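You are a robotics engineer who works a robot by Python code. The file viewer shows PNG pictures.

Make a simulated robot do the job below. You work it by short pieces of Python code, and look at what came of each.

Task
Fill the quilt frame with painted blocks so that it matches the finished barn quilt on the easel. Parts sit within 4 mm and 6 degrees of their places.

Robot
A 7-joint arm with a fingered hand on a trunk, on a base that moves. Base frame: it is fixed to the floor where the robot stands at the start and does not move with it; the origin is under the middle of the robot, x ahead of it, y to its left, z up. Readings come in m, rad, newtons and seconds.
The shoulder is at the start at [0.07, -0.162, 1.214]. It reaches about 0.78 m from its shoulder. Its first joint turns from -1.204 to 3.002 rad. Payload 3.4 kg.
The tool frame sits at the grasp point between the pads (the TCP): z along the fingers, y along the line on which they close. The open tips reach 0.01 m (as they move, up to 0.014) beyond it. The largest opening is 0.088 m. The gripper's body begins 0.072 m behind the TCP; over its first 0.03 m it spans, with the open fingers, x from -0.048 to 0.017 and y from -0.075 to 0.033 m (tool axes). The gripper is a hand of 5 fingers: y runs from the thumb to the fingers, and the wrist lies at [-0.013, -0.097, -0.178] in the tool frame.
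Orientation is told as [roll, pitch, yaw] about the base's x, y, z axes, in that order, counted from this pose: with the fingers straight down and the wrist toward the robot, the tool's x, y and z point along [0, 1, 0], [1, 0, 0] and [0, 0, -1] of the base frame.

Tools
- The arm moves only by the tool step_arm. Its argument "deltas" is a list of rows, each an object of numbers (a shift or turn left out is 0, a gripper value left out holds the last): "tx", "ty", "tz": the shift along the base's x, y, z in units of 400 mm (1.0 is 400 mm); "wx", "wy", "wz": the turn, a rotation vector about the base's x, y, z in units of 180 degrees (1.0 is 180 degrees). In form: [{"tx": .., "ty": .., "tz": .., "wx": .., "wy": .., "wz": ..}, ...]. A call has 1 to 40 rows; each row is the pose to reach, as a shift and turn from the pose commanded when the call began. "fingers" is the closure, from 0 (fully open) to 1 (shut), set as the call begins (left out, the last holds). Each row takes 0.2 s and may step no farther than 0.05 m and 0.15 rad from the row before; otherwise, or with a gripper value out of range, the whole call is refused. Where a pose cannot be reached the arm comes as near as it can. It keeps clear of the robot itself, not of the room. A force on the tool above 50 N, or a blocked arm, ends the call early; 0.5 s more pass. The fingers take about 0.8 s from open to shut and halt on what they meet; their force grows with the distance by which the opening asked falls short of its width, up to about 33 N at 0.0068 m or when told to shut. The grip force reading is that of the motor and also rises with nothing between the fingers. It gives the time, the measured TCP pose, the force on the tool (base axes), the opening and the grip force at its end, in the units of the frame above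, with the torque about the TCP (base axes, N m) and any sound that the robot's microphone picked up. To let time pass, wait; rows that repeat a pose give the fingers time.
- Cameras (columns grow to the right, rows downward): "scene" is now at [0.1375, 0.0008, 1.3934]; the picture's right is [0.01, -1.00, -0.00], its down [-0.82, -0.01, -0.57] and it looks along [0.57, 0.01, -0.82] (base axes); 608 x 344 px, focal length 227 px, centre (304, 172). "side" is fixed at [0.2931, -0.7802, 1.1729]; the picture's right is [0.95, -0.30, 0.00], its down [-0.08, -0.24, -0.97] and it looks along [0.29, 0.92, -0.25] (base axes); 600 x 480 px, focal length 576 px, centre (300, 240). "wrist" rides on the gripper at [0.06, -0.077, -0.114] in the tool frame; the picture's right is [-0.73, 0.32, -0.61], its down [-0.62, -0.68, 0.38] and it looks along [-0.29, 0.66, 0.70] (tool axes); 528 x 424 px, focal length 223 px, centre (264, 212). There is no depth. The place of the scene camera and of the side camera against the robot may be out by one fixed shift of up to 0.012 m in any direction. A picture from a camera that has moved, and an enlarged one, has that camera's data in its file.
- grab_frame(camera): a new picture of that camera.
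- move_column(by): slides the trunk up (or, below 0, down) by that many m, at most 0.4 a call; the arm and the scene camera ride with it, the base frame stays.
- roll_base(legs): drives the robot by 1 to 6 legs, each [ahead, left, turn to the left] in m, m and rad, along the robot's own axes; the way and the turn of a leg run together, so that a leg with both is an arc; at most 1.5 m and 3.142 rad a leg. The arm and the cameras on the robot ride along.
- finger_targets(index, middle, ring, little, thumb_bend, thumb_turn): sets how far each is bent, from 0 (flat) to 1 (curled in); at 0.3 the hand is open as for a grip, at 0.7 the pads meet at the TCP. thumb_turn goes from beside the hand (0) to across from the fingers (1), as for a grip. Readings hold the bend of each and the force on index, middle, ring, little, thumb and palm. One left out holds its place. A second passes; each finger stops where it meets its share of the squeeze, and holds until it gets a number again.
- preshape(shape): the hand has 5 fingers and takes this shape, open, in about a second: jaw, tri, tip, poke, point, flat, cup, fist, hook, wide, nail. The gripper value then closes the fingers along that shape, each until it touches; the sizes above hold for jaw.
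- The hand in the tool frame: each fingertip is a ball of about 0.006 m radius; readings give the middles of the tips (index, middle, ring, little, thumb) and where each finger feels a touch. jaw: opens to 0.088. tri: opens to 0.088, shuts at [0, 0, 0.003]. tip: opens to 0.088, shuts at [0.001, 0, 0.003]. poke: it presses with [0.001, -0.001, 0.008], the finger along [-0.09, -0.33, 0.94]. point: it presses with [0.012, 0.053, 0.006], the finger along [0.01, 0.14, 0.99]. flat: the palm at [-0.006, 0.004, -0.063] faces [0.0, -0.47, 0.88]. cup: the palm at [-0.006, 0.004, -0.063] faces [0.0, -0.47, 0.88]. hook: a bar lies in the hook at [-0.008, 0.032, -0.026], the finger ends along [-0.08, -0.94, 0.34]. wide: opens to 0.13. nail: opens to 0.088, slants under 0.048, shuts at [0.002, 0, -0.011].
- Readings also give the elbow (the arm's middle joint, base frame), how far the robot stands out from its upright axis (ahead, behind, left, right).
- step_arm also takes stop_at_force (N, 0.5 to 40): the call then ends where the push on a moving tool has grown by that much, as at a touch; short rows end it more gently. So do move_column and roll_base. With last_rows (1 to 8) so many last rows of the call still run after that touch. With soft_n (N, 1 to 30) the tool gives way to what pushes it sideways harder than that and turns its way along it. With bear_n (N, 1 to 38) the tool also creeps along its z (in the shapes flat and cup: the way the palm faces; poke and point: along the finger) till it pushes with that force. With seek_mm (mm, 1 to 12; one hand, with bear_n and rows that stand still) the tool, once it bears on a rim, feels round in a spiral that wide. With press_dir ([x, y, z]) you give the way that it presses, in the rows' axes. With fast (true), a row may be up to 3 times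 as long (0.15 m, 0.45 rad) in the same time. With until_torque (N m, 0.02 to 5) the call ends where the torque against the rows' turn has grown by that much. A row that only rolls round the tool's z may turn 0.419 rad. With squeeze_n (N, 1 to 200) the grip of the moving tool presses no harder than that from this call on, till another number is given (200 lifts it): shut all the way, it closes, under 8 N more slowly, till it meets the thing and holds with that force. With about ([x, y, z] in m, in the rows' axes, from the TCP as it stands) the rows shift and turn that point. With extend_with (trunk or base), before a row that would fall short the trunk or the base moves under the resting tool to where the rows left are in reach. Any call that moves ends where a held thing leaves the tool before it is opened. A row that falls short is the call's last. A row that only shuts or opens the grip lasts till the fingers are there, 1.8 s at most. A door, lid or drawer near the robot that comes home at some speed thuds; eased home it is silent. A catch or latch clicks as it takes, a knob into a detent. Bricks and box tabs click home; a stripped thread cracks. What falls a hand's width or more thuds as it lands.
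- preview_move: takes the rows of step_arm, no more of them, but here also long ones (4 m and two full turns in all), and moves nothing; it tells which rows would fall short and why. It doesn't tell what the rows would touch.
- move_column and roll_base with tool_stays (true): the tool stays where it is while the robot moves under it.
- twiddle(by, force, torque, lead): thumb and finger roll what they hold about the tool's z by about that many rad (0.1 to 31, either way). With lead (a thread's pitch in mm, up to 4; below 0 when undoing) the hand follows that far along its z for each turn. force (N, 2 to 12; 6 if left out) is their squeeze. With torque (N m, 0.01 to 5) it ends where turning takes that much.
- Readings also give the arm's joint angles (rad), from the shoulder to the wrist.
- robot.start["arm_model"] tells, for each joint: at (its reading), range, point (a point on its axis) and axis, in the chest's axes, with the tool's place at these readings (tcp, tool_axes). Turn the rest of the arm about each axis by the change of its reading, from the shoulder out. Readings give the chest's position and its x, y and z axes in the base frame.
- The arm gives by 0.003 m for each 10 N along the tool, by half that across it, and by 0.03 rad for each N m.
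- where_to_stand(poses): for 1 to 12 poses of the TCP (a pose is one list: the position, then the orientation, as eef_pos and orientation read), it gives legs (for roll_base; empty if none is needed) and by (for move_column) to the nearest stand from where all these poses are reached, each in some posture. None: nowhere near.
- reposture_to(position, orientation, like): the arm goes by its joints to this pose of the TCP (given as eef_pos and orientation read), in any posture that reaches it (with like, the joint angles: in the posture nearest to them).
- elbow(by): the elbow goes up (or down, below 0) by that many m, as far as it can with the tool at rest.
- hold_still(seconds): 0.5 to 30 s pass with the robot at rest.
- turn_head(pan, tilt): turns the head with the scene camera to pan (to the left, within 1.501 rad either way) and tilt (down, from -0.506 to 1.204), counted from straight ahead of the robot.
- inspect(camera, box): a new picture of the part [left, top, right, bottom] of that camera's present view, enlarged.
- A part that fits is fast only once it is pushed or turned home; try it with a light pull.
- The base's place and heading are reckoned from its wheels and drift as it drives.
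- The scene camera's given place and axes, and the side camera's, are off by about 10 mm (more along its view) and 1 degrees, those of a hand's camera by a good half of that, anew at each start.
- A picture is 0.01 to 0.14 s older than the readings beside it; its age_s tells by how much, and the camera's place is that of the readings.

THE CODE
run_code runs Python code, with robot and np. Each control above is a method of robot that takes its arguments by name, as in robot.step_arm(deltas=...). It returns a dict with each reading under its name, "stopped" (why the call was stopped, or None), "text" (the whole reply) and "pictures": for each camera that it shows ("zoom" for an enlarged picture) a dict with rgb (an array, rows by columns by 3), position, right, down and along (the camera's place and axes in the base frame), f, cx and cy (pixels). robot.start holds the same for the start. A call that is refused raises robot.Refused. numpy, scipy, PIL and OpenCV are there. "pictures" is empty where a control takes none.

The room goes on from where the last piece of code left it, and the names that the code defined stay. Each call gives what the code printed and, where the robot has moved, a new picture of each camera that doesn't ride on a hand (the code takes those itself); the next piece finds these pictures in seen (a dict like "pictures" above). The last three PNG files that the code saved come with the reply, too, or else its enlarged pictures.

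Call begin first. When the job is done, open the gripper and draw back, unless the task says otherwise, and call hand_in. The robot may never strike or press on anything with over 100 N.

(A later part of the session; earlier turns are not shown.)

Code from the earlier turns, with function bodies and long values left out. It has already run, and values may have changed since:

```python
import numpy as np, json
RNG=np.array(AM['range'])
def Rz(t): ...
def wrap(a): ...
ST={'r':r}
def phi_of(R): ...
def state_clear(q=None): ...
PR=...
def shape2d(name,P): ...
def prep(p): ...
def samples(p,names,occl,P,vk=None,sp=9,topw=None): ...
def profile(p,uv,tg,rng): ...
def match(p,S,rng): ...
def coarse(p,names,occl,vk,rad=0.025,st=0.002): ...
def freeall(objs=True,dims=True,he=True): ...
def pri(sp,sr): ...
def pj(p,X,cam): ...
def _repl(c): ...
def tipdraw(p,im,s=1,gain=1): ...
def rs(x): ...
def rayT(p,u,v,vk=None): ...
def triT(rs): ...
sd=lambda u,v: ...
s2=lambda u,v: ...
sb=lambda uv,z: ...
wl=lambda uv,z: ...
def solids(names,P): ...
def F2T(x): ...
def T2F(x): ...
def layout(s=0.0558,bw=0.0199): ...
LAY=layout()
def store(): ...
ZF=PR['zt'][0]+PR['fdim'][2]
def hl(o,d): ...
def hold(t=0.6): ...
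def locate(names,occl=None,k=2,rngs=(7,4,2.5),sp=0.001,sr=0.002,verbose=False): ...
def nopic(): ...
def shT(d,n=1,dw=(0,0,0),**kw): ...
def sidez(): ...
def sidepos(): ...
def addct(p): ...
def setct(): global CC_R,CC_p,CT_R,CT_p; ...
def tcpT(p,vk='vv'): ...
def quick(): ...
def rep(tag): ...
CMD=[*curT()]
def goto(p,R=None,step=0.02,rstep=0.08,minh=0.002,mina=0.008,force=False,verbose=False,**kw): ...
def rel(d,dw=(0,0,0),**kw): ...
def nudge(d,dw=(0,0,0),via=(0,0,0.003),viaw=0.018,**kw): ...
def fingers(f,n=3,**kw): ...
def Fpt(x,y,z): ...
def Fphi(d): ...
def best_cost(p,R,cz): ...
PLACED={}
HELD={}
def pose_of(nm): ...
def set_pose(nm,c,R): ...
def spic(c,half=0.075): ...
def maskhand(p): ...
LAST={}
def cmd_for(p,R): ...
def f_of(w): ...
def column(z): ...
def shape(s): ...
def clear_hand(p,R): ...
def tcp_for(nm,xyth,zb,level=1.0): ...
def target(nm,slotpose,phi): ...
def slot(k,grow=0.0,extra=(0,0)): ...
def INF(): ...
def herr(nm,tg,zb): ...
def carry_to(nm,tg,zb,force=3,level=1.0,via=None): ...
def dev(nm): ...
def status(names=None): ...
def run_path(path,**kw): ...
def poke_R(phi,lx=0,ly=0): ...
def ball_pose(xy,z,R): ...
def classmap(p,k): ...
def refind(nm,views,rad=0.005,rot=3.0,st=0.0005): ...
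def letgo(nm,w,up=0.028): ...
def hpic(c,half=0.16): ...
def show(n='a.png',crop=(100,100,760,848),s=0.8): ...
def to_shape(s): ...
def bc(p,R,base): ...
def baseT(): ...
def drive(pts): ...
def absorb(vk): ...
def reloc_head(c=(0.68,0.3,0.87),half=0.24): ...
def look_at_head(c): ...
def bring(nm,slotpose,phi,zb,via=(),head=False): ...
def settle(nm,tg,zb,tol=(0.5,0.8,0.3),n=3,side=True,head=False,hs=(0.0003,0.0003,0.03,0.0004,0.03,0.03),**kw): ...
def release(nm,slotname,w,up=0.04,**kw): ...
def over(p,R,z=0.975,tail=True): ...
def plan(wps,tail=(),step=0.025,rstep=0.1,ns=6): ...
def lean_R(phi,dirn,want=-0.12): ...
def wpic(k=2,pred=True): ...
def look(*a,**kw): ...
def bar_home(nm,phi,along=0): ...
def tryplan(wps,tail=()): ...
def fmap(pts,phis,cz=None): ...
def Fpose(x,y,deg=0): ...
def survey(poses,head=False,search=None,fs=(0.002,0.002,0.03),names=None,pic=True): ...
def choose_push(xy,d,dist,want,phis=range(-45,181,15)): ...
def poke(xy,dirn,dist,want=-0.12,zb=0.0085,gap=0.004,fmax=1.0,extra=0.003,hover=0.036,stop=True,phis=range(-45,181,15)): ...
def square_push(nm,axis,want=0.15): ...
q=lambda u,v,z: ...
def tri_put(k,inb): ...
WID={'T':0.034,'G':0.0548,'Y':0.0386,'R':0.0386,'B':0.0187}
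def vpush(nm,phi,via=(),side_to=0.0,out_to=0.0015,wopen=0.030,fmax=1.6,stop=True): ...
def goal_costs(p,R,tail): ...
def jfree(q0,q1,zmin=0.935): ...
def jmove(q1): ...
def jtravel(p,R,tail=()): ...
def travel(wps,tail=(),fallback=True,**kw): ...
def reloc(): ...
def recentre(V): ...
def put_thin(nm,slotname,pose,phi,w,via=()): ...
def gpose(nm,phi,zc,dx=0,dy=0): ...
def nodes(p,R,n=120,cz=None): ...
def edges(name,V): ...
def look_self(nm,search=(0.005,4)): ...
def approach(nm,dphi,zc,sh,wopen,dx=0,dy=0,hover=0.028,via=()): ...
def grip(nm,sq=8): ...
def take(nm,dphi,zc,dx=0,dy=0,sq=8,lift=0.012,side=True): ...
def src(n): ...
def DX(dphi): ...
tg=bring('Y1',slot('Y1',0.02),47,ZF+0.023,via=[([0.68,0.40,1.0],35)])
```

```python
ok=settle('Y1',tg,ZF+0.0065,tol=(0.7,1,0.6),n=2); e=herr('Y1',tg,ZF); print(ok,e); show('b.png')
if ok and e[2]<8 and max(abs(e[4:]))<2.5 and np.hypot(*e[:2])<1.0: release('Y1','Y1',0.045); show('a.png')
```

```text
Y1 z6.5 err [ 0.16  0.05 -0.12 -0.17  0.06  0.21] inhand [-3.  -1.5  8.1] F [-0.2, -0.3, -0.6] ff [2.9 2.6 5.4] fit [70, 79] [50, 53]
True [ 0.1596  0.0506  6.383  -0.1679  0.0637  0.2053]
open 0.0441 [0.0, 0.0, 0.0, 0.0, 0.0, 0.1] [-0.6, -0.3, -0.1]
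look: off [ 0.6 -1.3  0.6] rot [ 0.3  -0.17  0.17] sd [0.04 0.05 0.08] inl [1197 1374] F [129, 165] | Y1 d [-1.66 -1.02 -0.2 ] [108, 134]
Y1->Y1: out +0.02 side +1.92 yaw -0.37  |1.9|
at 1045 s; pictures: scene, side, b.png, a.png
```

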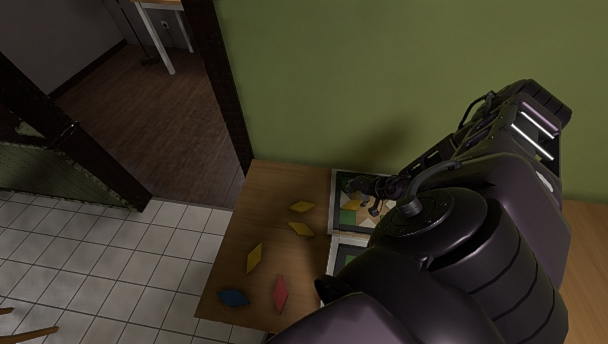

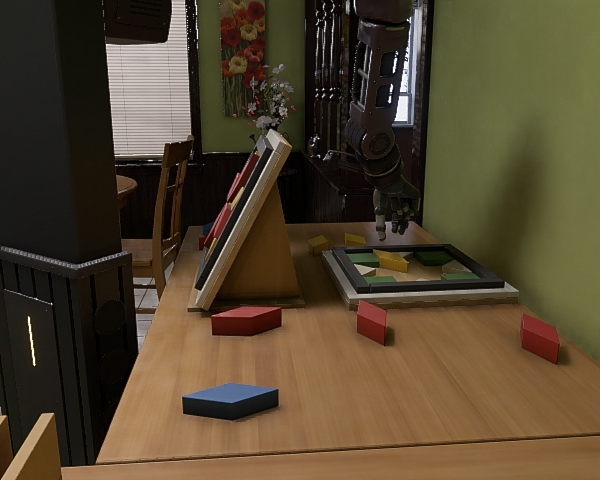

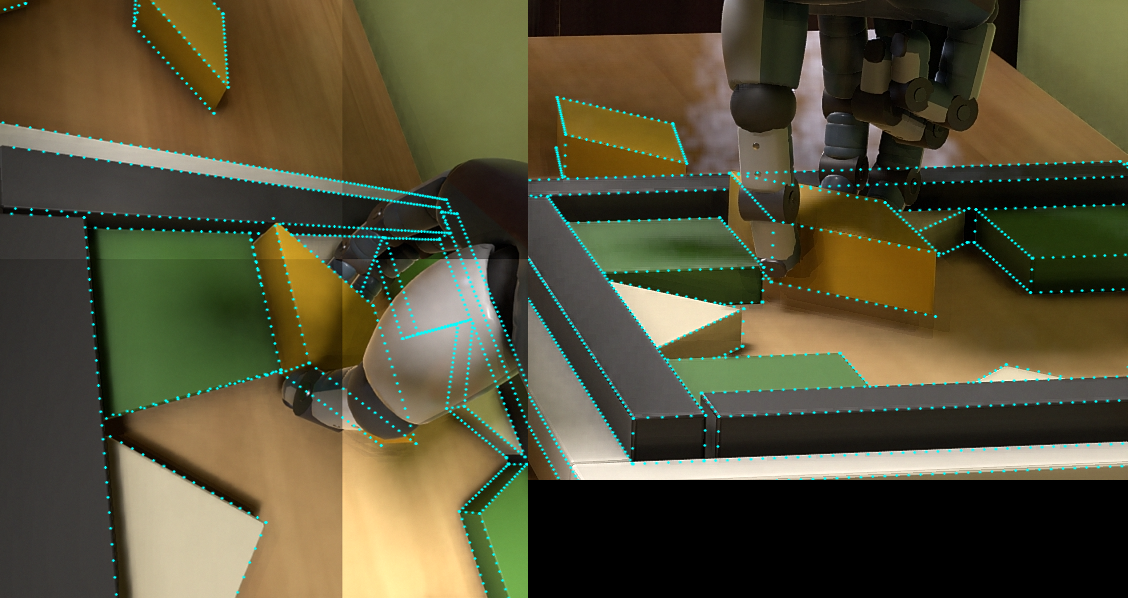

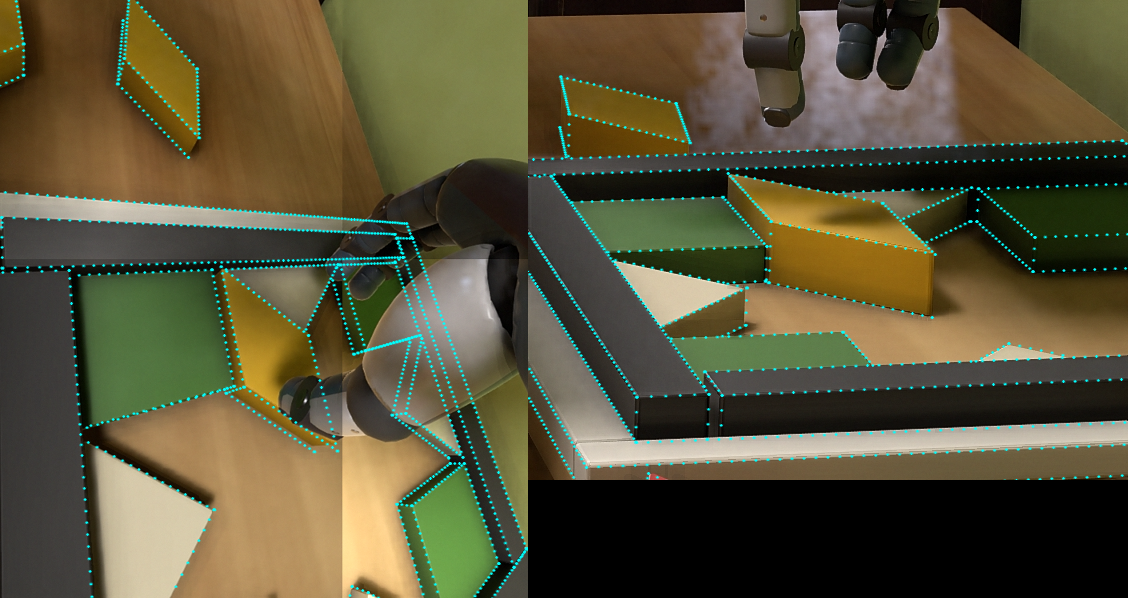

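```python
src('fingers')
approach('Y2',-67.5,0.0145,'tri',0.052,dx=DX(-67.5)); show('b.png')
take('Y2',-67.5,0.0145,dx=DX(-67.5),sq=5); show('a.png')
```

```text
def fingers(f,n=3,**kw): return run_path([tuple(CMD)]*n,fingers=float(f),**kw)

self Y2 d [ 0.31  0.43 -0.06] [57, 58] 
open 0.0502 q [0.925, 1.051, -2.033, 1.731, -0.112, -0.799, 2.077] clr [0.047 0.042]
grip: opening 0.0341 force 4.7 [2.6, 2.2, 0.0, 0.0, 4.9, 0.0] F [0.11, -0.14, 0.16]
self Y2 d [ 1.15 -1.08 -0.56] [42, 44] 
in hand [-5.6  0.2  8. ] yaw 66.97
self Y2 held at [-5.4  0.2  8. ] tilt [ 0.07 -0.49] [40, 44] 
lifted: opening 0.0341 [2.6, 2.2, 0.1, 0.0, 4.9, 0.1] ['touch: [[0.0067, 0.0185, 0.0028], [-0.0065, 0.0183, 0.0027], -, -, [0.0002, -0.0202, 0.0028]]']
at 1057 s; pictures: scene, side, b.png, a.png
```

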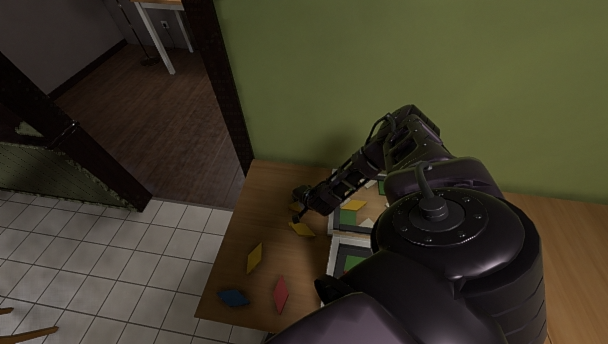

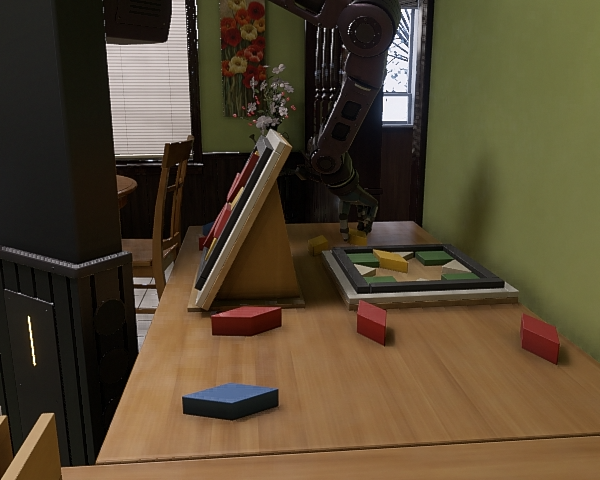

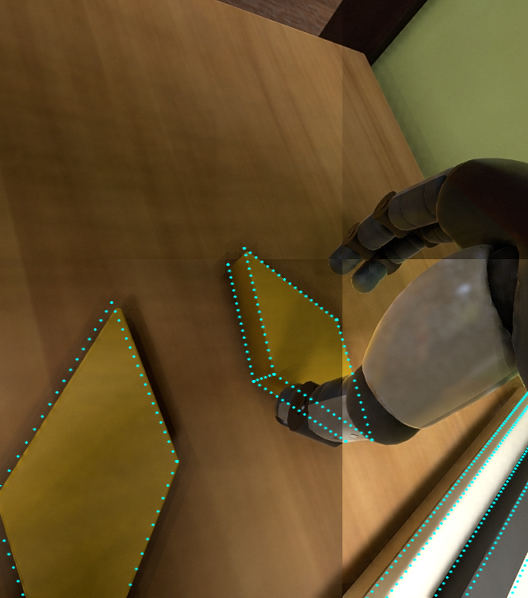

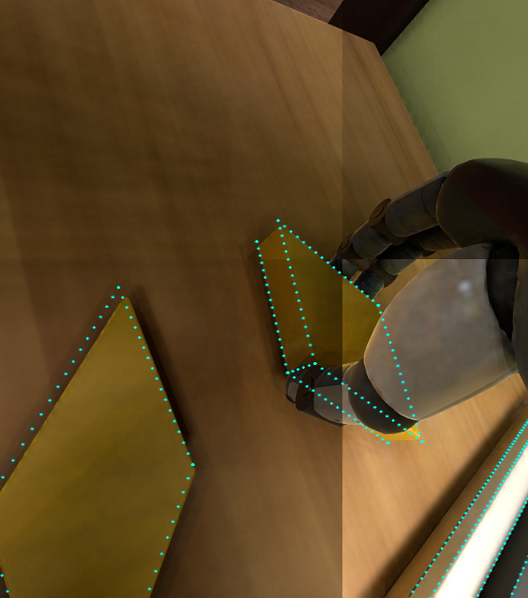

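```python
tg=bring('Y2',slot('Y3',0.02),47,ZF+0.025,via=[([0.69,0.30,1.0],42)])
assert not LAST['bad']
ok=settle('Y2',tg,ZF+0.0135,tol=(0.8,1,0.6),n=2)
if ok: ok=settle('Y2',tg,ZF+0.0065,tol=(0.7,1,0.6),n=2)
show('a.png')
```

```text
joint route [[0.57, 1.54, -1.37, 1.56, 0.69, 0.04, 0.83], [-0.13, 1.66, -1.29, 1.55, 1.5, 0.49, 0.2]]
at [0.7184 0.1633 0.918 ] phi 47.1 q [0.284, 1.436, -1.726, 1.304, 1.447, 0.51, 0.26] clr [0.089 0.116] chz 1.4183
look: off [0.2 0.2 0.5] rot [-0.08  0.26 -0.03] sd [0.05 0.03 0.05] inl [792 876] F [102, 103] | held Y2 at [-5.6  0.2  8.2] slip [-0.26  0.04  0.21] [ 0.63 -0.05 -0.04] tilt [-0.58  0.65] [92, 96]
hover err [ 0.38  0.09  0.24  0.02 -0.58  0.65]
  Y2 z13.5 err [ 0.   -0.55  0.5  -0.32 -0.32  0.19] inhand [-5.6  0.1  8.3] F [-0.2, 0.1, -0.1] ff [2.6 2.2 4.8] fit [86, 91] [35, 35]
  Y2 z6.5 err [-0.26 -0.6  -0.16 -0.34 -0.55  0.22] inhand [-5.6  0.1  8.3] F [0.2, -0.1, -0.9] ff [2.5 2.2 4.9] fit [73, 75] [34, 34]
at 1072 s; pictures: scene, side, a.png
```

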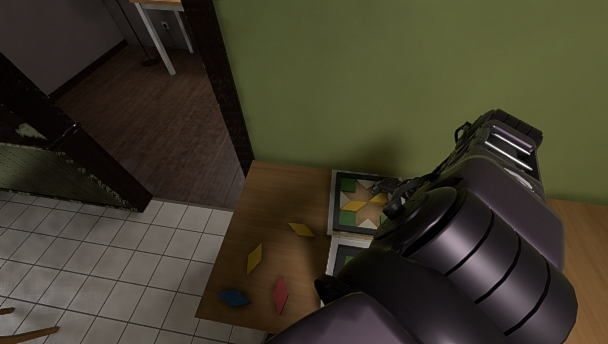

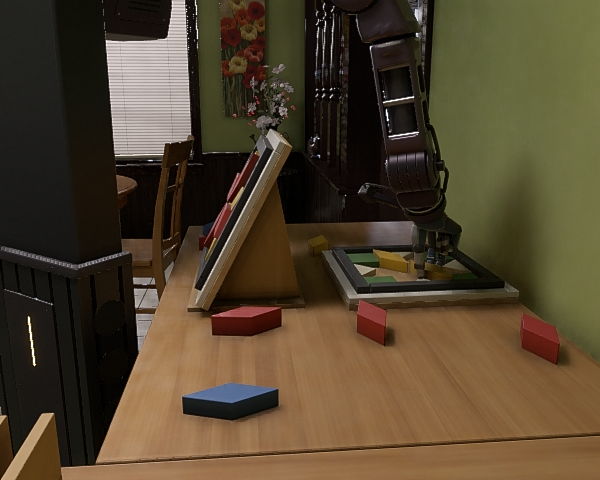

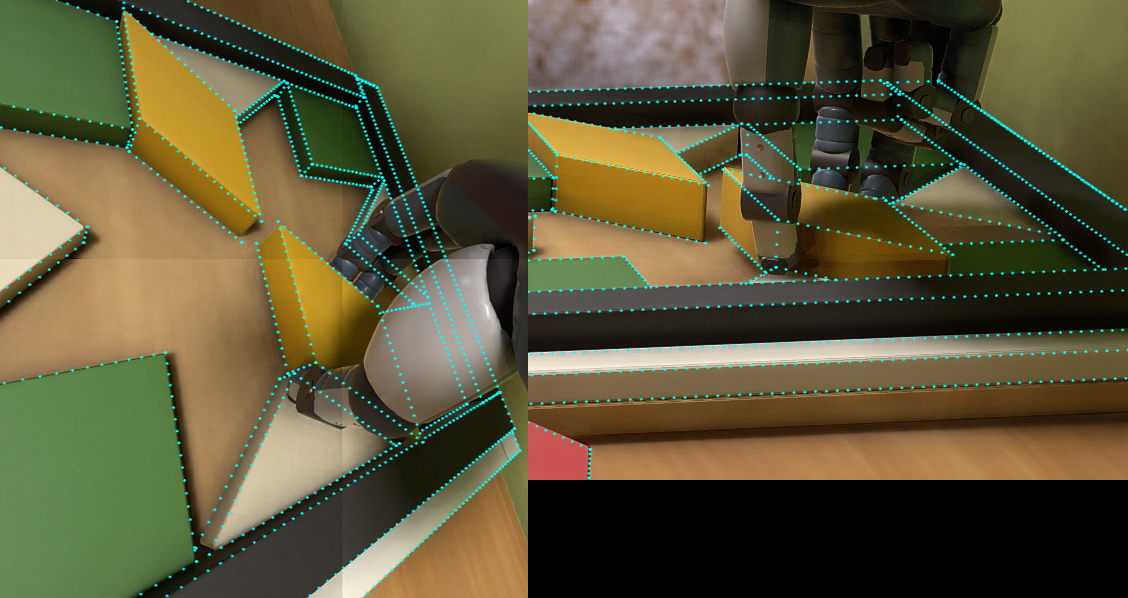

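```python
def ease(nm,tg,sq=1.5):
    r=fingers(f_of(WID[nm[0]]-0.012),n=4,squeeze_n=sq); look(side=True,show=False,hs=(0.0007,0.0007,0.03,0.002,0.03,0.03)); e=herr(nm,tg,ZF)
    print('eased',r['opening'],r['finger forces'],np.round(e,2),np.round(HELD[nm][0]*1000,1)); return e
e=ease('Y2',tg)
release('Y2','Y3',0.045); show('a.png')
```

```text
eased 0.0361 [1.1, 0.8, 0.0, 0.0, 1.9, 0.1] [-0.29 -0.46  5.55 -0.95 -0.25  0.88] [-5.3  0.1  9.1]
open 0.0436 [0.1, 0.0, 0.0, 0.1, 0.0, 0.1] [0.3, -0.4, 0.2]
look: off [ 0.5 -0.2  0.7] rot [-0.13  0.16 -0.09] sd [0.04 0.03 0.05] inl [1456 1635] F [205, 250] | Y2 d [-1.5  -0.38  1.11] [108, 119]
Y2->Y3: out +1.74 side -1.42 yaw +0.16  |2.2|
at 1077 s; pictures: scene, side, a.png
```

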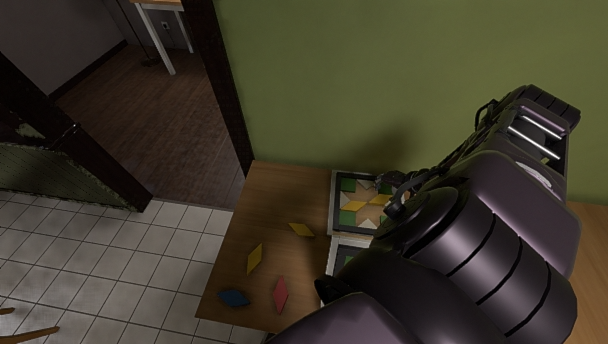

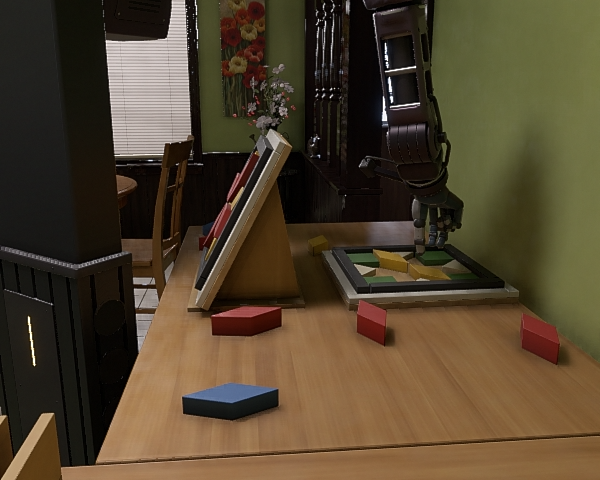

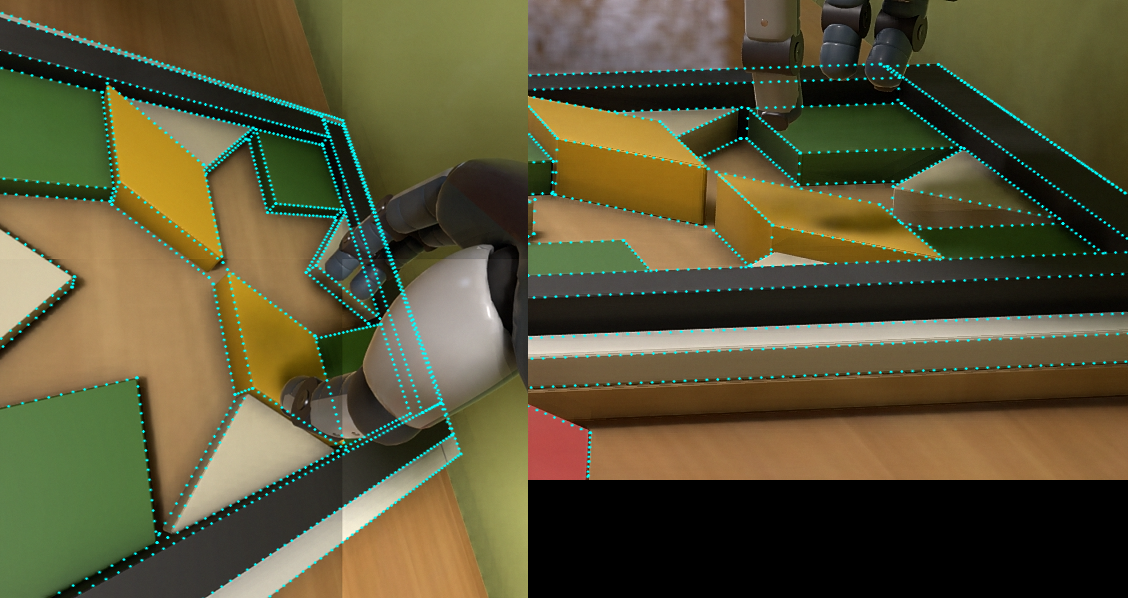

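```python
approach('Y3',67.5,0.0145,'tri',0.052,dx=DX(67.5),via=[([0.68,0.30,1.02],80),([0.64,0.42,1.0],130)]); show('b.png')
```

```text
self Y3 d [-0.23 -0.26 -1.55] [57, 68] 
open 0.0491 q [0.494, 1.037, -1.29, 1.44, -1.171, 0.719, 1.443] clr [0.074 0.1  ]
at 1086 s; pictures: scene, side, b.png
```

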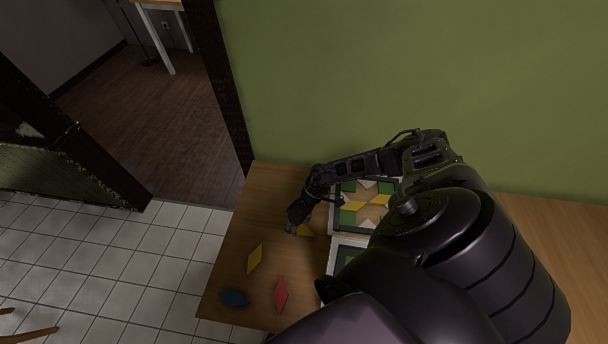

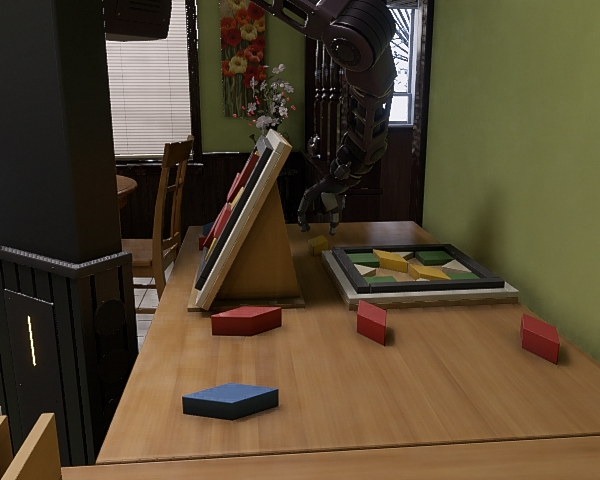

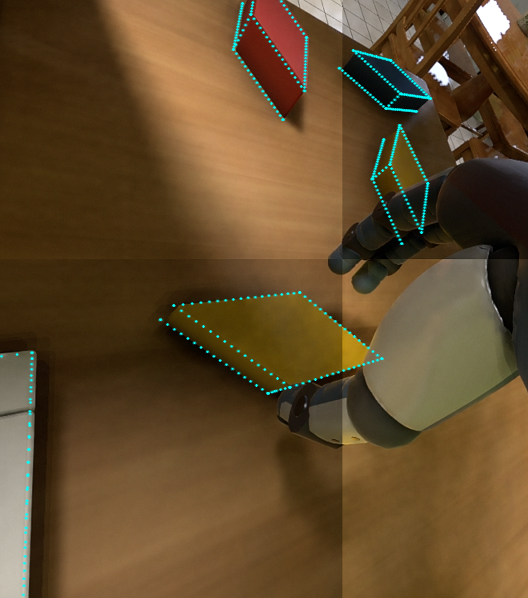

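```python
def take2(nm,dphi,zc,sq=5):
    dx=DX(dphi); assert not LAST['bad']
    p,R=cmd_for(*gpose(nm,np.degrees(PR[nm][2])+dphi,zc,dx,0)); goto(p+[0,0,0.010],R,step=0.005,stop_at_force=2.5)
    old=PR[nm].copy(); look_self(nm,(0.002,2))
    if LAST['bad']: PR[nm]=old
    p,R=cmd_for(*gpose(nm,np.degrees(PR[nm][2])+dphi,zc,dx,0)); r=goto(p,R,step=0.004,stop_at_force=2.5)
    if r['stopped'] or max(r['finger forces'])>0.6: print('touched on the way down',r['finger forces']); raise RuntimeError('touch')
    grip(nm,sq); r=rel([0,0,0.012],step=0.004); look_self(nm); print('lifted: opening',r['opening'],r['finger forces'],[l for l in r['text'].split('\n') if l.startswith('touch')])
take2('Y3',67.5,0.0145); show('a.png')
```

```text
self Y3 d [-0.37 -0.38  0.1 ] [55, 65] 
grip: opening 0.0349 force 5.2 [2.4, 2.5, 0.0, 0.1, 4.8, 0.1] F [0.0, 0.12, 0.02]
self Y3 d [-0.71  0.78 -0.27] [43, 50] 
in hand [2.7 1.  8. ] yaw -67.55
self Y3 held at [2.5 1.  8. ] tilt [-1.21 -0.98] [44, 49] 
lifted: opening 0.0349 [2.3, 2.6, 0.1, 0.0, 4.9, 0.0] ['touch: [[0.0079, 0.0192, 0.0046], [-0.0066, 0.0205, 0.0031], -, -, [-0.0004, -0.0196, 0.0016]]']
at 1092 s; pictures: scene, side, a.png
```

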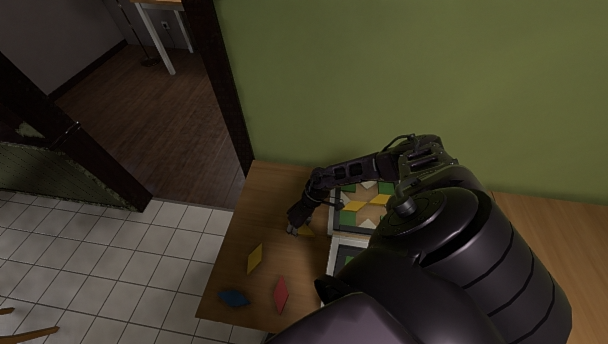

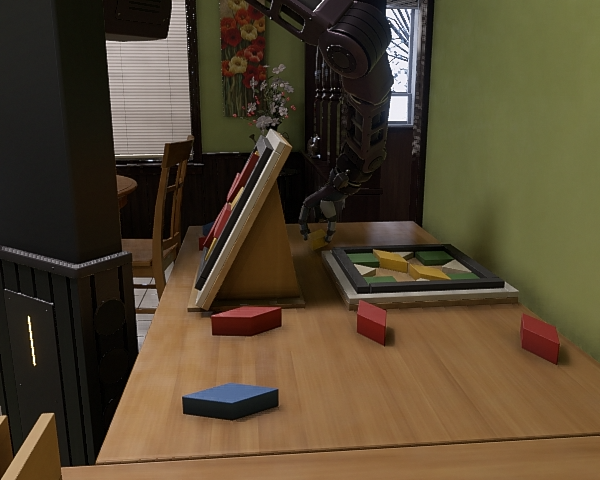

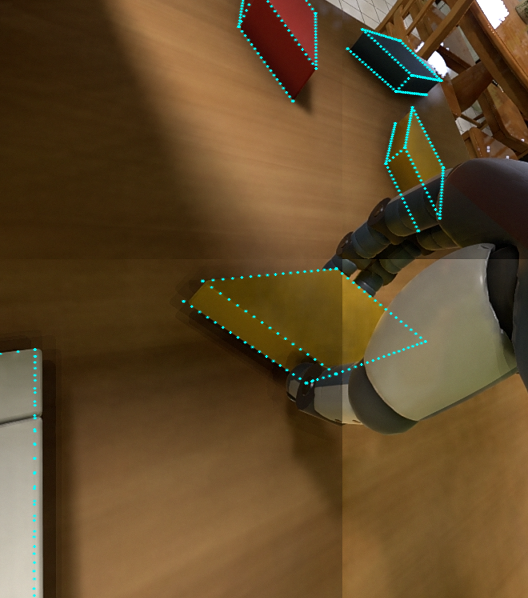

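```python
def gaps(nm,x=None):
    "smallest distance (mm) of block nm (at table pose x) from each placed block, by separating axes; tips cut by 1.5 mm"
    def poly(n,x):
        P=shape2d(n,PR)
        if n[0] in 'YR': a,b=P[0,0],P[1,1]; c=0.0015; t=c*np.tan(np.pi/8); P=np.array([[a-c,-t],[a-c,t],[0,b],[-a+c,t],[-a+c,-t],[0,-b]])
        return P@Rz(x[2])[:2,:2].T+x[:2]
    A=poly(nm,PR[nm] if x is None else x); out={}
    for k in PLACED:
        if k==nm: continue
        B=poly(k,PR[k]); best=-9
        for P,Q in ((A,B),(B,A)):
            E=np.roll(P,-1,0)-P; N=np.c_[E[:,1],-E[:,0]]; N/=np.linalg.norm(N,axis=1)[:,None]
            for i in range(len(P)): best=max(best,((Q-P[i])@N[i]).min())
        if best<0.005: out[PLACED[k]]=round(best*1000,2)
    return out
for n in ('Y1','Y2'): print(n,gaps(n))
sp=LAY['Y2']+[-0.001,0.0001,0]; print(gaps('Y3',F2T(sp)))
tg=bring('Y3',sp,92,ZF+0.025,via=[([0.66,0.38,1.0],120)])
assert not LAST['bad']
ok=settle('Y3',tg,ZF+0.0215,tol=(0.7,1,0.6),n=2); print(gaps('Y3'))
show('a.png')
```

```text
Y1 {'B1': np.float64(3.09), 'G1': np.float64(0.6), 'T1': np.float64(3.08)}
Y2 {'B3': np.float64(2.03), 'G3': np.float64(3.46), 'T3': np.float64(-0.46)}
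{'B2': np.float64(2.82), 'G2': np.float64(2.77), 'T2': np.float64(1.39), 'Y1': np.float64(2.32), 'Y3': np.float64(3.47)}
Traceback (most recent call last):
  File "code127", line 18, in <module>
    tg=bring('Y3',sp,92,ZF+0.025,via=[([0.66,0.38,1.0],120)])
  File "code60", line 5, in bring
    travel(list(via)+[(p1,R)],tail=[(p2,R),(p-[0,0,zb-ZF],R)],verbose=False)
    ~~~~~~^^^^^^^^^^^^^^^^^^^^^^^^^^^^^^^^^^^^^^^^^^^^^^^^^^^^^^^^^^^^^^^^^^
  File "code86", line 52, in travel
    if bad: return jtravel(P_,R_,tail)
                   ~~~~~~~^^^^^^^^^^^^
  File "code86", line 38, in jtravel
    if route is None: raise RuntimeError('no joint route')
                      ^^^^^^^^^^^^^^^^^^^^^^^^^^^^^^^^^^^^
RuntimeError: no joint route
at 1094 s; pictures: scene, side
```

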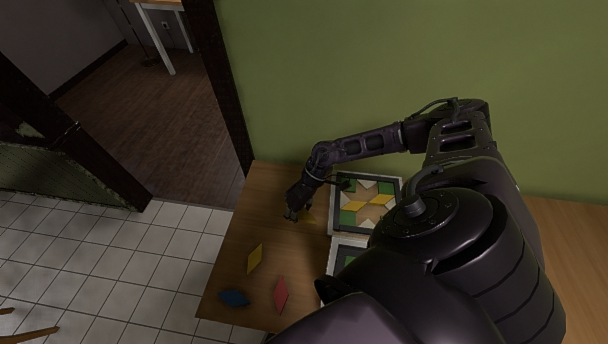

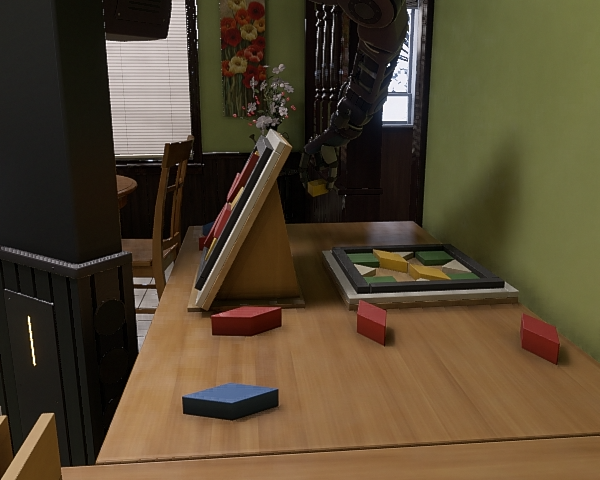

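```python
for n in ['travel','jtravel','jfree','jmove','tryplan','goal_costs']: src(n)
print(ST['r']['joint angles'],CMD[0],phi_of(CMD[1]),ST['r']['chest position'],RNG.T)
```

```text
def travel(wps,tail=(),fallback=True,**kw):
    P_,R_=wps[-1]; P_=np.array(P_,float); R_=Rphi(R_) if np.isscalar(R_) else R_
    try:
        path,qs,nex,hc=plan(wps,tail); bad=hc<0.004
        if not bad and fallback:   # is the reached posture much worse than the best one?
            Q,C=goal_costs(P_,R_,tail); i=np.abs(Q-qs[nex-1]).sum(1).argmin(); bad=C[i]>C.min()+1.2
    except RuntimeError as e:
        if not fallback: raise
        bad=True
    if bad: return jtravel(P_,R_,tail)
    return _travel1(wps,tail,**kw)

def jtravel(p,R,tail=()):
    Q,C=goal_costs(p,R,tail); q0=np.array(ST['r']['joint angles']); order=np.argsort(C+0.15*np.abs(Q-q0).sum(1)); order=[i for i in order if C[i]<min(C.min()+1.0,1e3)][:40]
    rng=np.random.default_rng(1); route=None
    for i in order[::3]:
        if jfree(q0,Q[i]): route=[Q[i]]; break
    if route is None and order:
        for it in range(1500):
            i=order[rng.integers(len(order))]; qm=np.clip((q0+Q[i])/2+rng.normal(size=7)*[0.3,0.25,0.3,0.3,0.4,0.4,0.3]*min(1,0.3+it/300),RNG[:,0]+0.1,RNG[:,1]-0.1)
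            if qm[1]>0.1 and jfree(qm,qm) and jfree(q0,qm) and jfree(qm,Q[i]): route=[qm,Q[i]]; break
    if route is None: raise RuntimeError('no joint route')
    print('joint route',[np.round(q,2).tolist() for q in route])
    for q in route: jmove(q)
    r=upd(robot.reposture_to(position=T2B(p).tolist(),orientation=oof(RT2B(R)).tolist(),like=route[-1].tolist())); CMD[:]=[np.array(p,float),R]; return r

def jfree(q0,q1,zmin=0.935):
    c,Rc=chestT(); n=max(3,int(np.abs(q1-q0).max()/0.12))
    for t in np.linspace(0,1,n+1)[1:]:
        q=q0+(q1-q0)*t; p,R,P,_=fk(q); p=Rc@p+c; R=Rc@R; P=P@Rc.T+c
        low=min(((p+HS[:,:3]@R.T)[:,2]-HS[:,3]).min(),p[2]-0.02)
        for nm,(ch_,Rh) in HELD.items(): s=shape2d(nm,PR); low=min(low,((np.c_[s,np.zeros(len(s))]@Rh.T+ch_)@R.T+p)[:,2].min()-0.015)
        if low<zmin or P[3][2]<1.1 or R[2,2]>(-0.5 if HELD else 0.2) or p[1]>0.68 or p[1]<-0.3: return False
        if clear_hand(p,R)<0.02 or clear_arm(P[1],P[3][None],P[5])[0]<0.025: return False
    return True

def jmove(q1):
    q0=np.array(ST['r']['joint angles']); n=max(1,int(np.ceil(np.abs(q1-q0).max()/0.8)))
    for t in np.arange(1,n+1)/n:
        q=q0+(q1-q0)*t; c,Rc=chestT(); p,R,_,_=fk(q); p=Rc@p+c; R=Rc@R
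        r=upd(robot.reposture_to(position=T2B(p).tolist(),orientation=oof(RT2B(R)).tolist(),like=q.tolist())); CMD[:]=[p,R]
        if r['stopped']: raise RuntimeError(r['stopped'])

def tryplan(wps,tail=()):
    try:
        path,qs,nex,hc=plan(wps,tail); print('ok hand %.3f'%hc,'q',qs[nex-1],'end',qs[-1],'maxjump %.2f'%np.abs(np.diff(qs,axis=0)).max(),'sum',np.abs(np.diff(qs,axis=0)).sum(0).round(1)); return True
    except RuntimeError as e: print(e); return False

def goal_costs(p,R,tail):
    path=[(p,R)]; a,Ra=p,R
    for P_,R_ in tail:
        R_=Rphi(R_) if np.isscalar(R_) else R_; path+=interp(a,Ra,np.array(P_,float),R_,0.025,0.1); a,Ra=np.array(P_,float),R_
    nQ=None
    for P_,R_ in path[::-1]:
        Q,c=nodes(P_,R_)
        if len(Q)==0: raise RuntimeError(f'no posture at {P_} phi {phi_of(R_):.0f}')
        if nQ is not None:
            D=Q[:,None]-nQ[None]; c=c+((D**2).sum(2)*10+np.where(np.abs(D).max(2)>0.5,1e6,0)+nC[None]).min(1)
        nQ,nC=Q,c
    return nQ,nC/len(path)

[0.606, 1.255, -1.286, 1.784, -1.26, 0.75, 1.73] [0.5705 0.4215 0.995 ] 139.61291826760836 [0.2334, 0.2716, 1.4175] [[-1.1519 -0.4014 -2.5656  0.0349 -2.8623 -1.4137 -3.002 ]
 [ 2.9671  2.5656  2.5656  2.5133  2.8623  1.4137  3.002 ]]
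at 1094 s; pictures: none, as the robot has not moved
```

```python
tg=target('Y3',sp,92); p,R=tcp_for('Y3',tg,ZF+0.025); tail=[(p+[0,0,0.03],R),(p-[0,0,0.025],R)]; p1=np.r_[p[:2],0.98]; print(p,phi_of(R))
for via in ([([0.66,0.38,1.0],120)],[([0.66,0.40,0.99],115),([0.70,0.30,0.98],92)],[([0.66,0.40,0.99],135),([0.68,0.2,0.98],135)]):
    tryplan(via+[(p1,R)],tail)
Q,C=goal_costs(p1,R,tail); o=np.argsort(C); print(np.round(np.c_[Q[o],C[o]][:60:4],2))
print(state_clear(), jfree(np.array(ST['r']['joint angles']),np.array(ST['r']['joint angles'])))
```

```text
[0.6557 0.1836 0.913 ] 90.7460472951997
no continuous path at 21/26 [0.6557 0.1836 0.9615] phi 91
no continuous path at 24/29 [0.6557 0.1836 0.9615] phi 91
no continuous path at 30/35 [0.6557 0.1836 0.9615] phi 91
[[    -0.93      1.69     -0.57      1.5       0.81      0.7       0.23 166673.82]
 [     0.05      1.63     -1.43      1.5       0.59      0.63      0.37 166678.19]
 [     2.28      2.35     -2.52      1.5      -1.33      1.04      1.61 166684.46]
 [     2.45      2.5      -2.38      1.5      -1.56      1.27      1.65 166684.85]
 [     2.28      2.35     -2.52      1.5       1.81     -1.04     -1.53 166686.12]
 [     2.45      2.5      -2.38      1.5       1.59     -1.27     -1.49 166686.51]
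 [    -0.93      1.69     -0.57      1.5      -2.33     -0.7      -2.91 166705.49]
 [     0.05      1.63     -1.43      1.5      -2.55     -0.63     -2.77 166710.21]]
(np.float64(0.06063272611563246), np.float64(0.12892043613906934)) True
at 1094 s; pictures: none, as the robot has not moved
```

```python
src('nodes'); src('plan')
for cz in (1.34,1.37,1.40,1.44,1.48):
    for P_ in (p1,p-[0,0,0.02]):
        Q,c=nodes(P_,R,72,cz); o=np.argsort(c); print(cz,P_[2].round(3),len(Q),np.round(Q[o[0]],2),c[o[0]].round(2))
```

```text
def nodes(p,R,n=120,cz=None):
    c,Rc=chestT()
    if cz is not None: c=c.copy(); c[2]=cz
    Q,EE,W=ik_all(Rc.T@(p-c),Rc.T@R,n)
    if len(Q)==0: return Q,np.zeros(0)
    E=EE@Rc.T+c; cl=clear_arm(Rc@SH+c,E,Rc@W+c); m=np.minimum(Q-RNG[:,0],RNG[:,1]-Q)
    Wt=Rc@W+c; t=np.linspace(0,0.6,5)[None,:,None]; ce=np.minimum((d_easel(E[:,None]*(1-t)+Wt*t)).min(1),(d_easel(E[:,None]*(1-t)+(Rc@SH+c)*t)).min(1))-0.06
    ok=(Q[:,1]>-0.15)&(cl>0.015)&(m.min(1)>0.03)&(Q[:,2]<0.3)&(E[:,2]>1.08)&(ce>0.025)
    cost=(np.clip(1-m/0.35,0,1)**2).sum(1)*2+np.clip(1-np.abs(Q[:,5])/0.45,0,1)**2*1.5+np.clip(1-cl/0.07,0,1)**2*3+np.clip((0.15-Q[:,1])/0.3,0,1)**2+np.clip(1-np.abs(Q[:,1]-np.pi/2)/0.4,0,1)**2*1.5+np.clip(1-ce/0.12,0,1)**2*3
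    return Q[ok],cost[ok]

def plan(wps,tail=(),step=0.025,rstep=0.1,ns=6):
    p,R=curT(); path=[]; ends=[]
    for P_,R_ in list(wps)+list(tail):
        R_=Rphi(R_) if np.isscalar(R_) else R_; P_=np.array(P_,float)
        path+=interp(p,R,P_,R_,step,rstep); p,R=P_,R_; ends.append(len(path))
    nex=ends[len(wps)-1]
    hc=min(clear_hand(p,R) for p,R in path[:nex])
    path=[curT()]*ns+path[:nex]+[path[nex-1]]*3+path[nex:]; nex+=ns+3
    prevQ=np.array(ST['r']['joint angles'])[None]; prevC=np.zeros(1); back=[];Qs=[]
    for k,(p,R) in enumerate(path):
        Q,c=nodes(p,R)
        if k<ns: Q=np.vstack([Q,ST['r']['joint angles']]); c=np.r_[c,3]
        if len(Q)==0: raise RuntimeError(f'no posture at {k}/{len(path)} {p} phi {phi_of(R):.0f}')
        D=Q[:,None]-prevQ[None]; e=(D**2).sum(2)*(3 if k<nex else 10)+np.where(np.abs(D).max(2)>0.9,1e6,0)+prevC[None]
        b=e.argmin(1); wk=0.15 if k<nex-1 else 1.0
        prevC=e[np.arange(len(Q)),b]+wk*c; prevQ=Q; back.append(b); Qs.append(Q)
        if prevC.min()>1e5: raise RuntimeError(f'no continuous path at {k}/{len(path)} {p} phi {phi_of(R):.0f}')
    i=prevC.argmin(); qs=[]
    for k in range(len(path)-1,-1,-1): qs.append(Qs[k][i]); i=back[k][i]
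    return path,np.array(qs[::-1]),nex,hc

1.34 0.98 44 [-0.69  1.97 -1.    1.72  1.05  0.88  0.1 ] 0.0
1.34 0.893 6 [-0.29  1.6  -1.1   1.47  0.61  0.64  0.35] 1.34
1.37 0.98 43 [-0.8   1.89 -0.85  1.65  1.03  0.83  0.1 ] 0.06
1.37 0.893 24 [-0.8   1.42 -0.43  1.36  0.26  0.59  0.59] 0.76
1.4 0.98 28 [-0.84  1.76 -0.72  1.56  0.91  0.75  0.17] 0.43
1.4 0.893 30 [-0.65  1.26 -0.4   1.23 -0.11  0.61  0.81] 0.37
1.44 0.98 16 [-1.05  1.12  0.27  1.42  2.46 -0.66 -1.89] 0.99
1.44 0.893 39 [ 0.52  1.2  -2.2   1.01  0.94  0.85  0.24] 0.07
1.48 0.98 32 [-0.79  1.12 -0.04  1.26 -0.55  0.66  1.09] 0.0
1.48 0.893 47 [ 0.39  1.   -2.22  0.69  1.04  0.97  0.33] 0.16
at 1094 s; pictures: none, as the robot has not moved
```

```python
column(1.47)
for via in ([([0.66,0.38,1.0],120)],[([0.66,0.40,0.99],115),([0.70,0.30,0.98],92)],[([0.66,0.40,0.99],135),([0.68,0.2,0.98],135)]):
    tryplan(via+[(p1,R)],tail)
Q,C=goal_costs(p1,R,tail); o=np.argsort(C); print(np.round(np.c_[Q[o],C[o]][:60:4],2))
```

```text
ok hand 0.073 q [-0.9519  1.094   0.1977  1.3747 -0.7078  0.6766  1.2404] end [-0.4121  0.9435 -0.2608  0.8839 -0.6469  0.8035  0.9883] maxjump 0.14 sum [2.  0.5 2.  1.  1.  0.7 0.9]
ok hand 0.073 q [-0.9643  1.1241  0.1663  1.3747 -0.6339  0.6544  1.1951] end [-0.4121  0.9435 -0.2608  0.8839 -0.6469  0.8035  0.9883] maxjump 0.13 sum [2.  0.6 1.9 1.  1.  0.7 0.9]
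ok hand 0.064 q [-0.9753  1.1543  0.1338  1.3747 -0.5562  0.6344  1.1458] end [-0.402   0.9633 -0.3172  0.8839 -0.5811  0.7896  0.9607] maxjump 0.13 sum [2.1 0.6 1.8 1.6 0.8 1.1 1.5]
[[     0.6       1.5      -2.03      1.37      0.67      0.66      0.31      0.62]
 [    -0.98      1.18      0.1       1.37     -0.47      0.62      1.09      0.66]
 [    -1.        1.28     -0.02      1.37     -0.21      0.58      0.91      0.67]
 [    -0.95      1.09      0.2       1.37     -0.71      0.68      1.24      0.68]
 [    -0.94      1.06      0.23      1.37      2.36     -0.7      -1.86      0.69]
 [    -0.92      1.03      0.26      1.37     -0.84      0.73      1.32      0.71]
 [    -0.91      1.01      0.29      1.37      2.23     -0.75     -1.79      0.73]
 [    -0.99      1.22      0.06      1.37      2.75     -0.6      -2.11      0.94]
 [    -0.6       1.48     -0.71      1.37     -2.71     -0.61     -2.67      1.58]
 [     2.47      2.46     -2.52      1.37     -1.49      1.15      1.54 166686.43]
 [     2.52      2.51     -2.46      1.37     -1.56      1.22      1.55 166687.66]]
at 1096 s; pictures: scene, side
```

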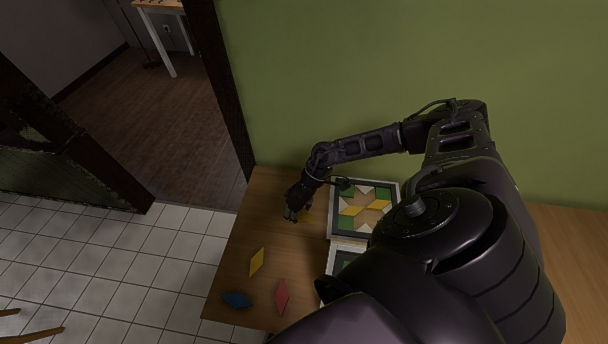

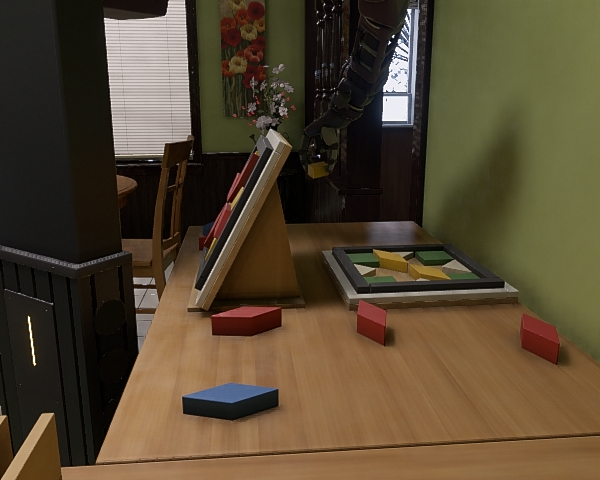

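```python
tg=bring('Y3',sp,92,ZF+0.025,via=[([0.66,0.38,1.0],120)])
assert not LAST['bad']
ok=settle('Y3',tg,ZF+0.0215,tol=(0.7,1,0.6),n=2); print(gaps('Y3'))
show('a.png')
```

```text
at [0.6546 0.1841 0.9174] phi 90.8 q [-0.593, 0.979, -0.063, 1.086, -0.764, 0.766, 1.133] clr [0.069 0.081] chz 1.4526
look: off [-0.3 -0.7 -0.2] rot [-0.06  0.2  -0.01] sd [0.04 0.04 0.06] inl [717 799] F [56, 56] | held Y3 at [2.1 1.  7.2] slip [-0.4  -0.04 -0.75] [-1.49 -0.09 -0.65] tilt [1.44 0.12] [103, 116]
hover err [ 0.07 -0.79  0.54  0.64  1.44  0.12]
  Y3 z21.5 err [ 1.16 -0.31  0.42 -2.12  0.44 -0.25] inhand [2.2 1.  7.1] F [0.2, -1.2, -0.1] ff [2.4 2.5 4.7] fit [101, 117] [53, 55]
  Y3 z21.5 err [-0.95  0.59 -0.21  0.77 -0.21 -1.09] inhand [2.1 0.8 7.4] F [0.3, 0.1, 1.3] ff [2.1 2.3 4.4] fit [99, 114] [53, 55]
{'B2': np.float64(2.13), 'G2': np.float64(2.89), 'T2': np.float64(0.23), 'Y1': np.float64(1.51)}
at 1105 s; pictures: scene, side, a.png
```

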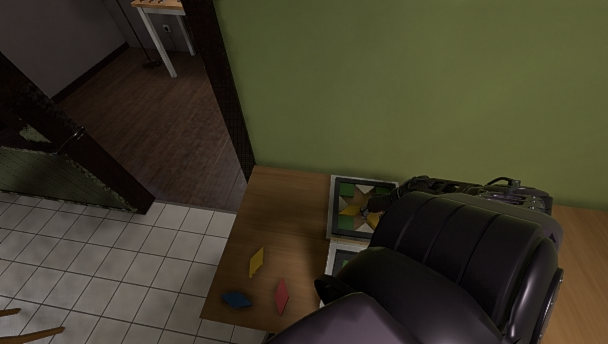

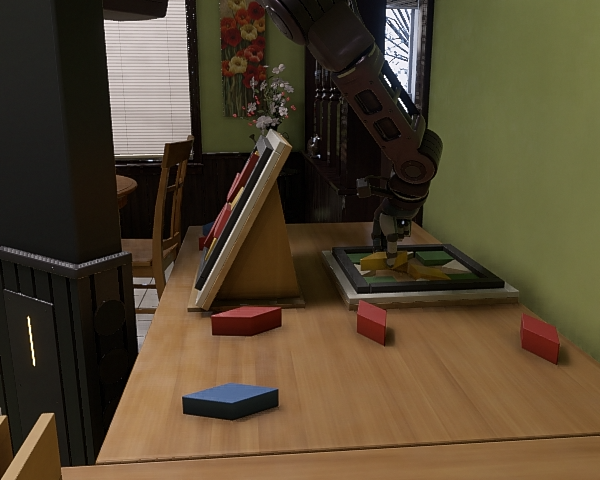

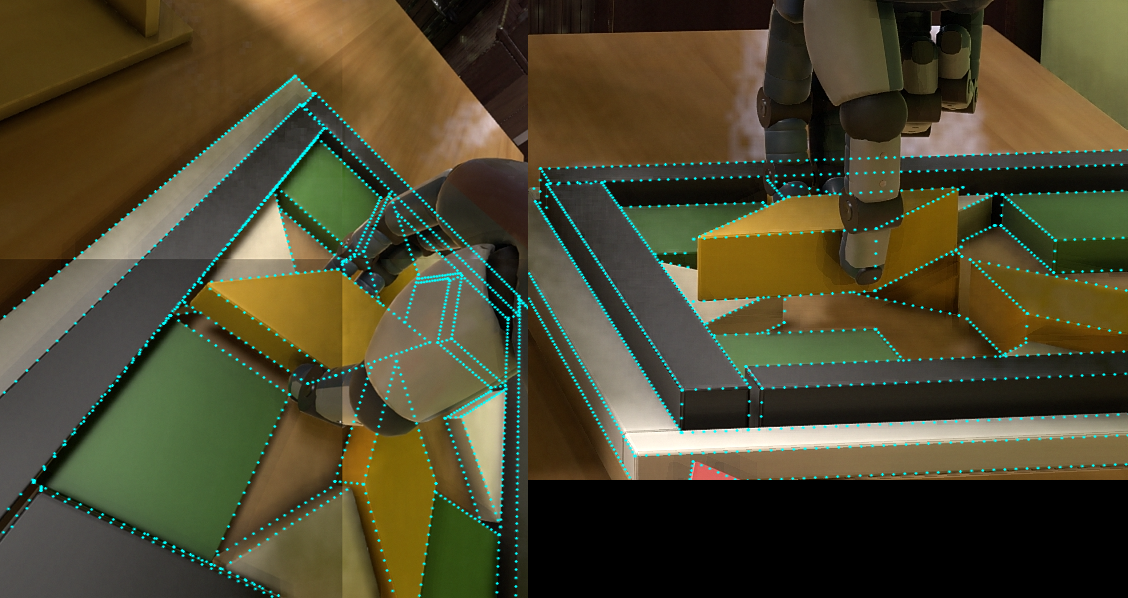

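```python
def mingap(nm): g=gaps(nm); return min(g.values()),{k:float(v) for k,v in g.items()}
def lower_in(nm,tg,z1,z2,gmin=0.7,n=4):
    for i in range(n):
        ok=settle(nm,tg,ZF+z1,n=1); g=mingap(nm); print('   gaps',g[1])
        if not ok: return False
        if g[0]>gmin and np.hypot(*herr(nm,tg,ZF)[:2])<1.0: break
    else: return False
    ok=settle(nm,tg,ZF+z2,n=1); print('   gaps',mingap(nm)[1]); return ok
ok=lower_in('Y3',tg,0.0135,0.0055); print(ok); show('a.png')
```

```text
Y3 z13.5 err [ 0.15  0.38  0.18  0.39 -0.14 -0.3 ] inhand [1.9 0.8 7.5] F [-0.4, -0.3, -0.2] ff [2.2 2.3 4.5] fit [112, 116] [53, 55]
   gaps {'B2': 3.11, 'G2': 2.95, 'T2': 1.23, 'Y1': 1.64, 'Y3': 3.92}
  Y3 z5.5 err [ 0.83 -0.41  0.97  0.08 -0.1   0.02] inhand [1.7 0.8 7.4] F [0.6, -0.7, 1.9] ff [2.1 2.5 6.6] fit [89, 95] [53, 55]
   gaps {'B2': 3.67, 'G2': 2.34, 'T2': 2.31, 'Y1': 2.69, 'Y3': 2.65}
True
at 1107 s; pictures: scene, side, a.png
```

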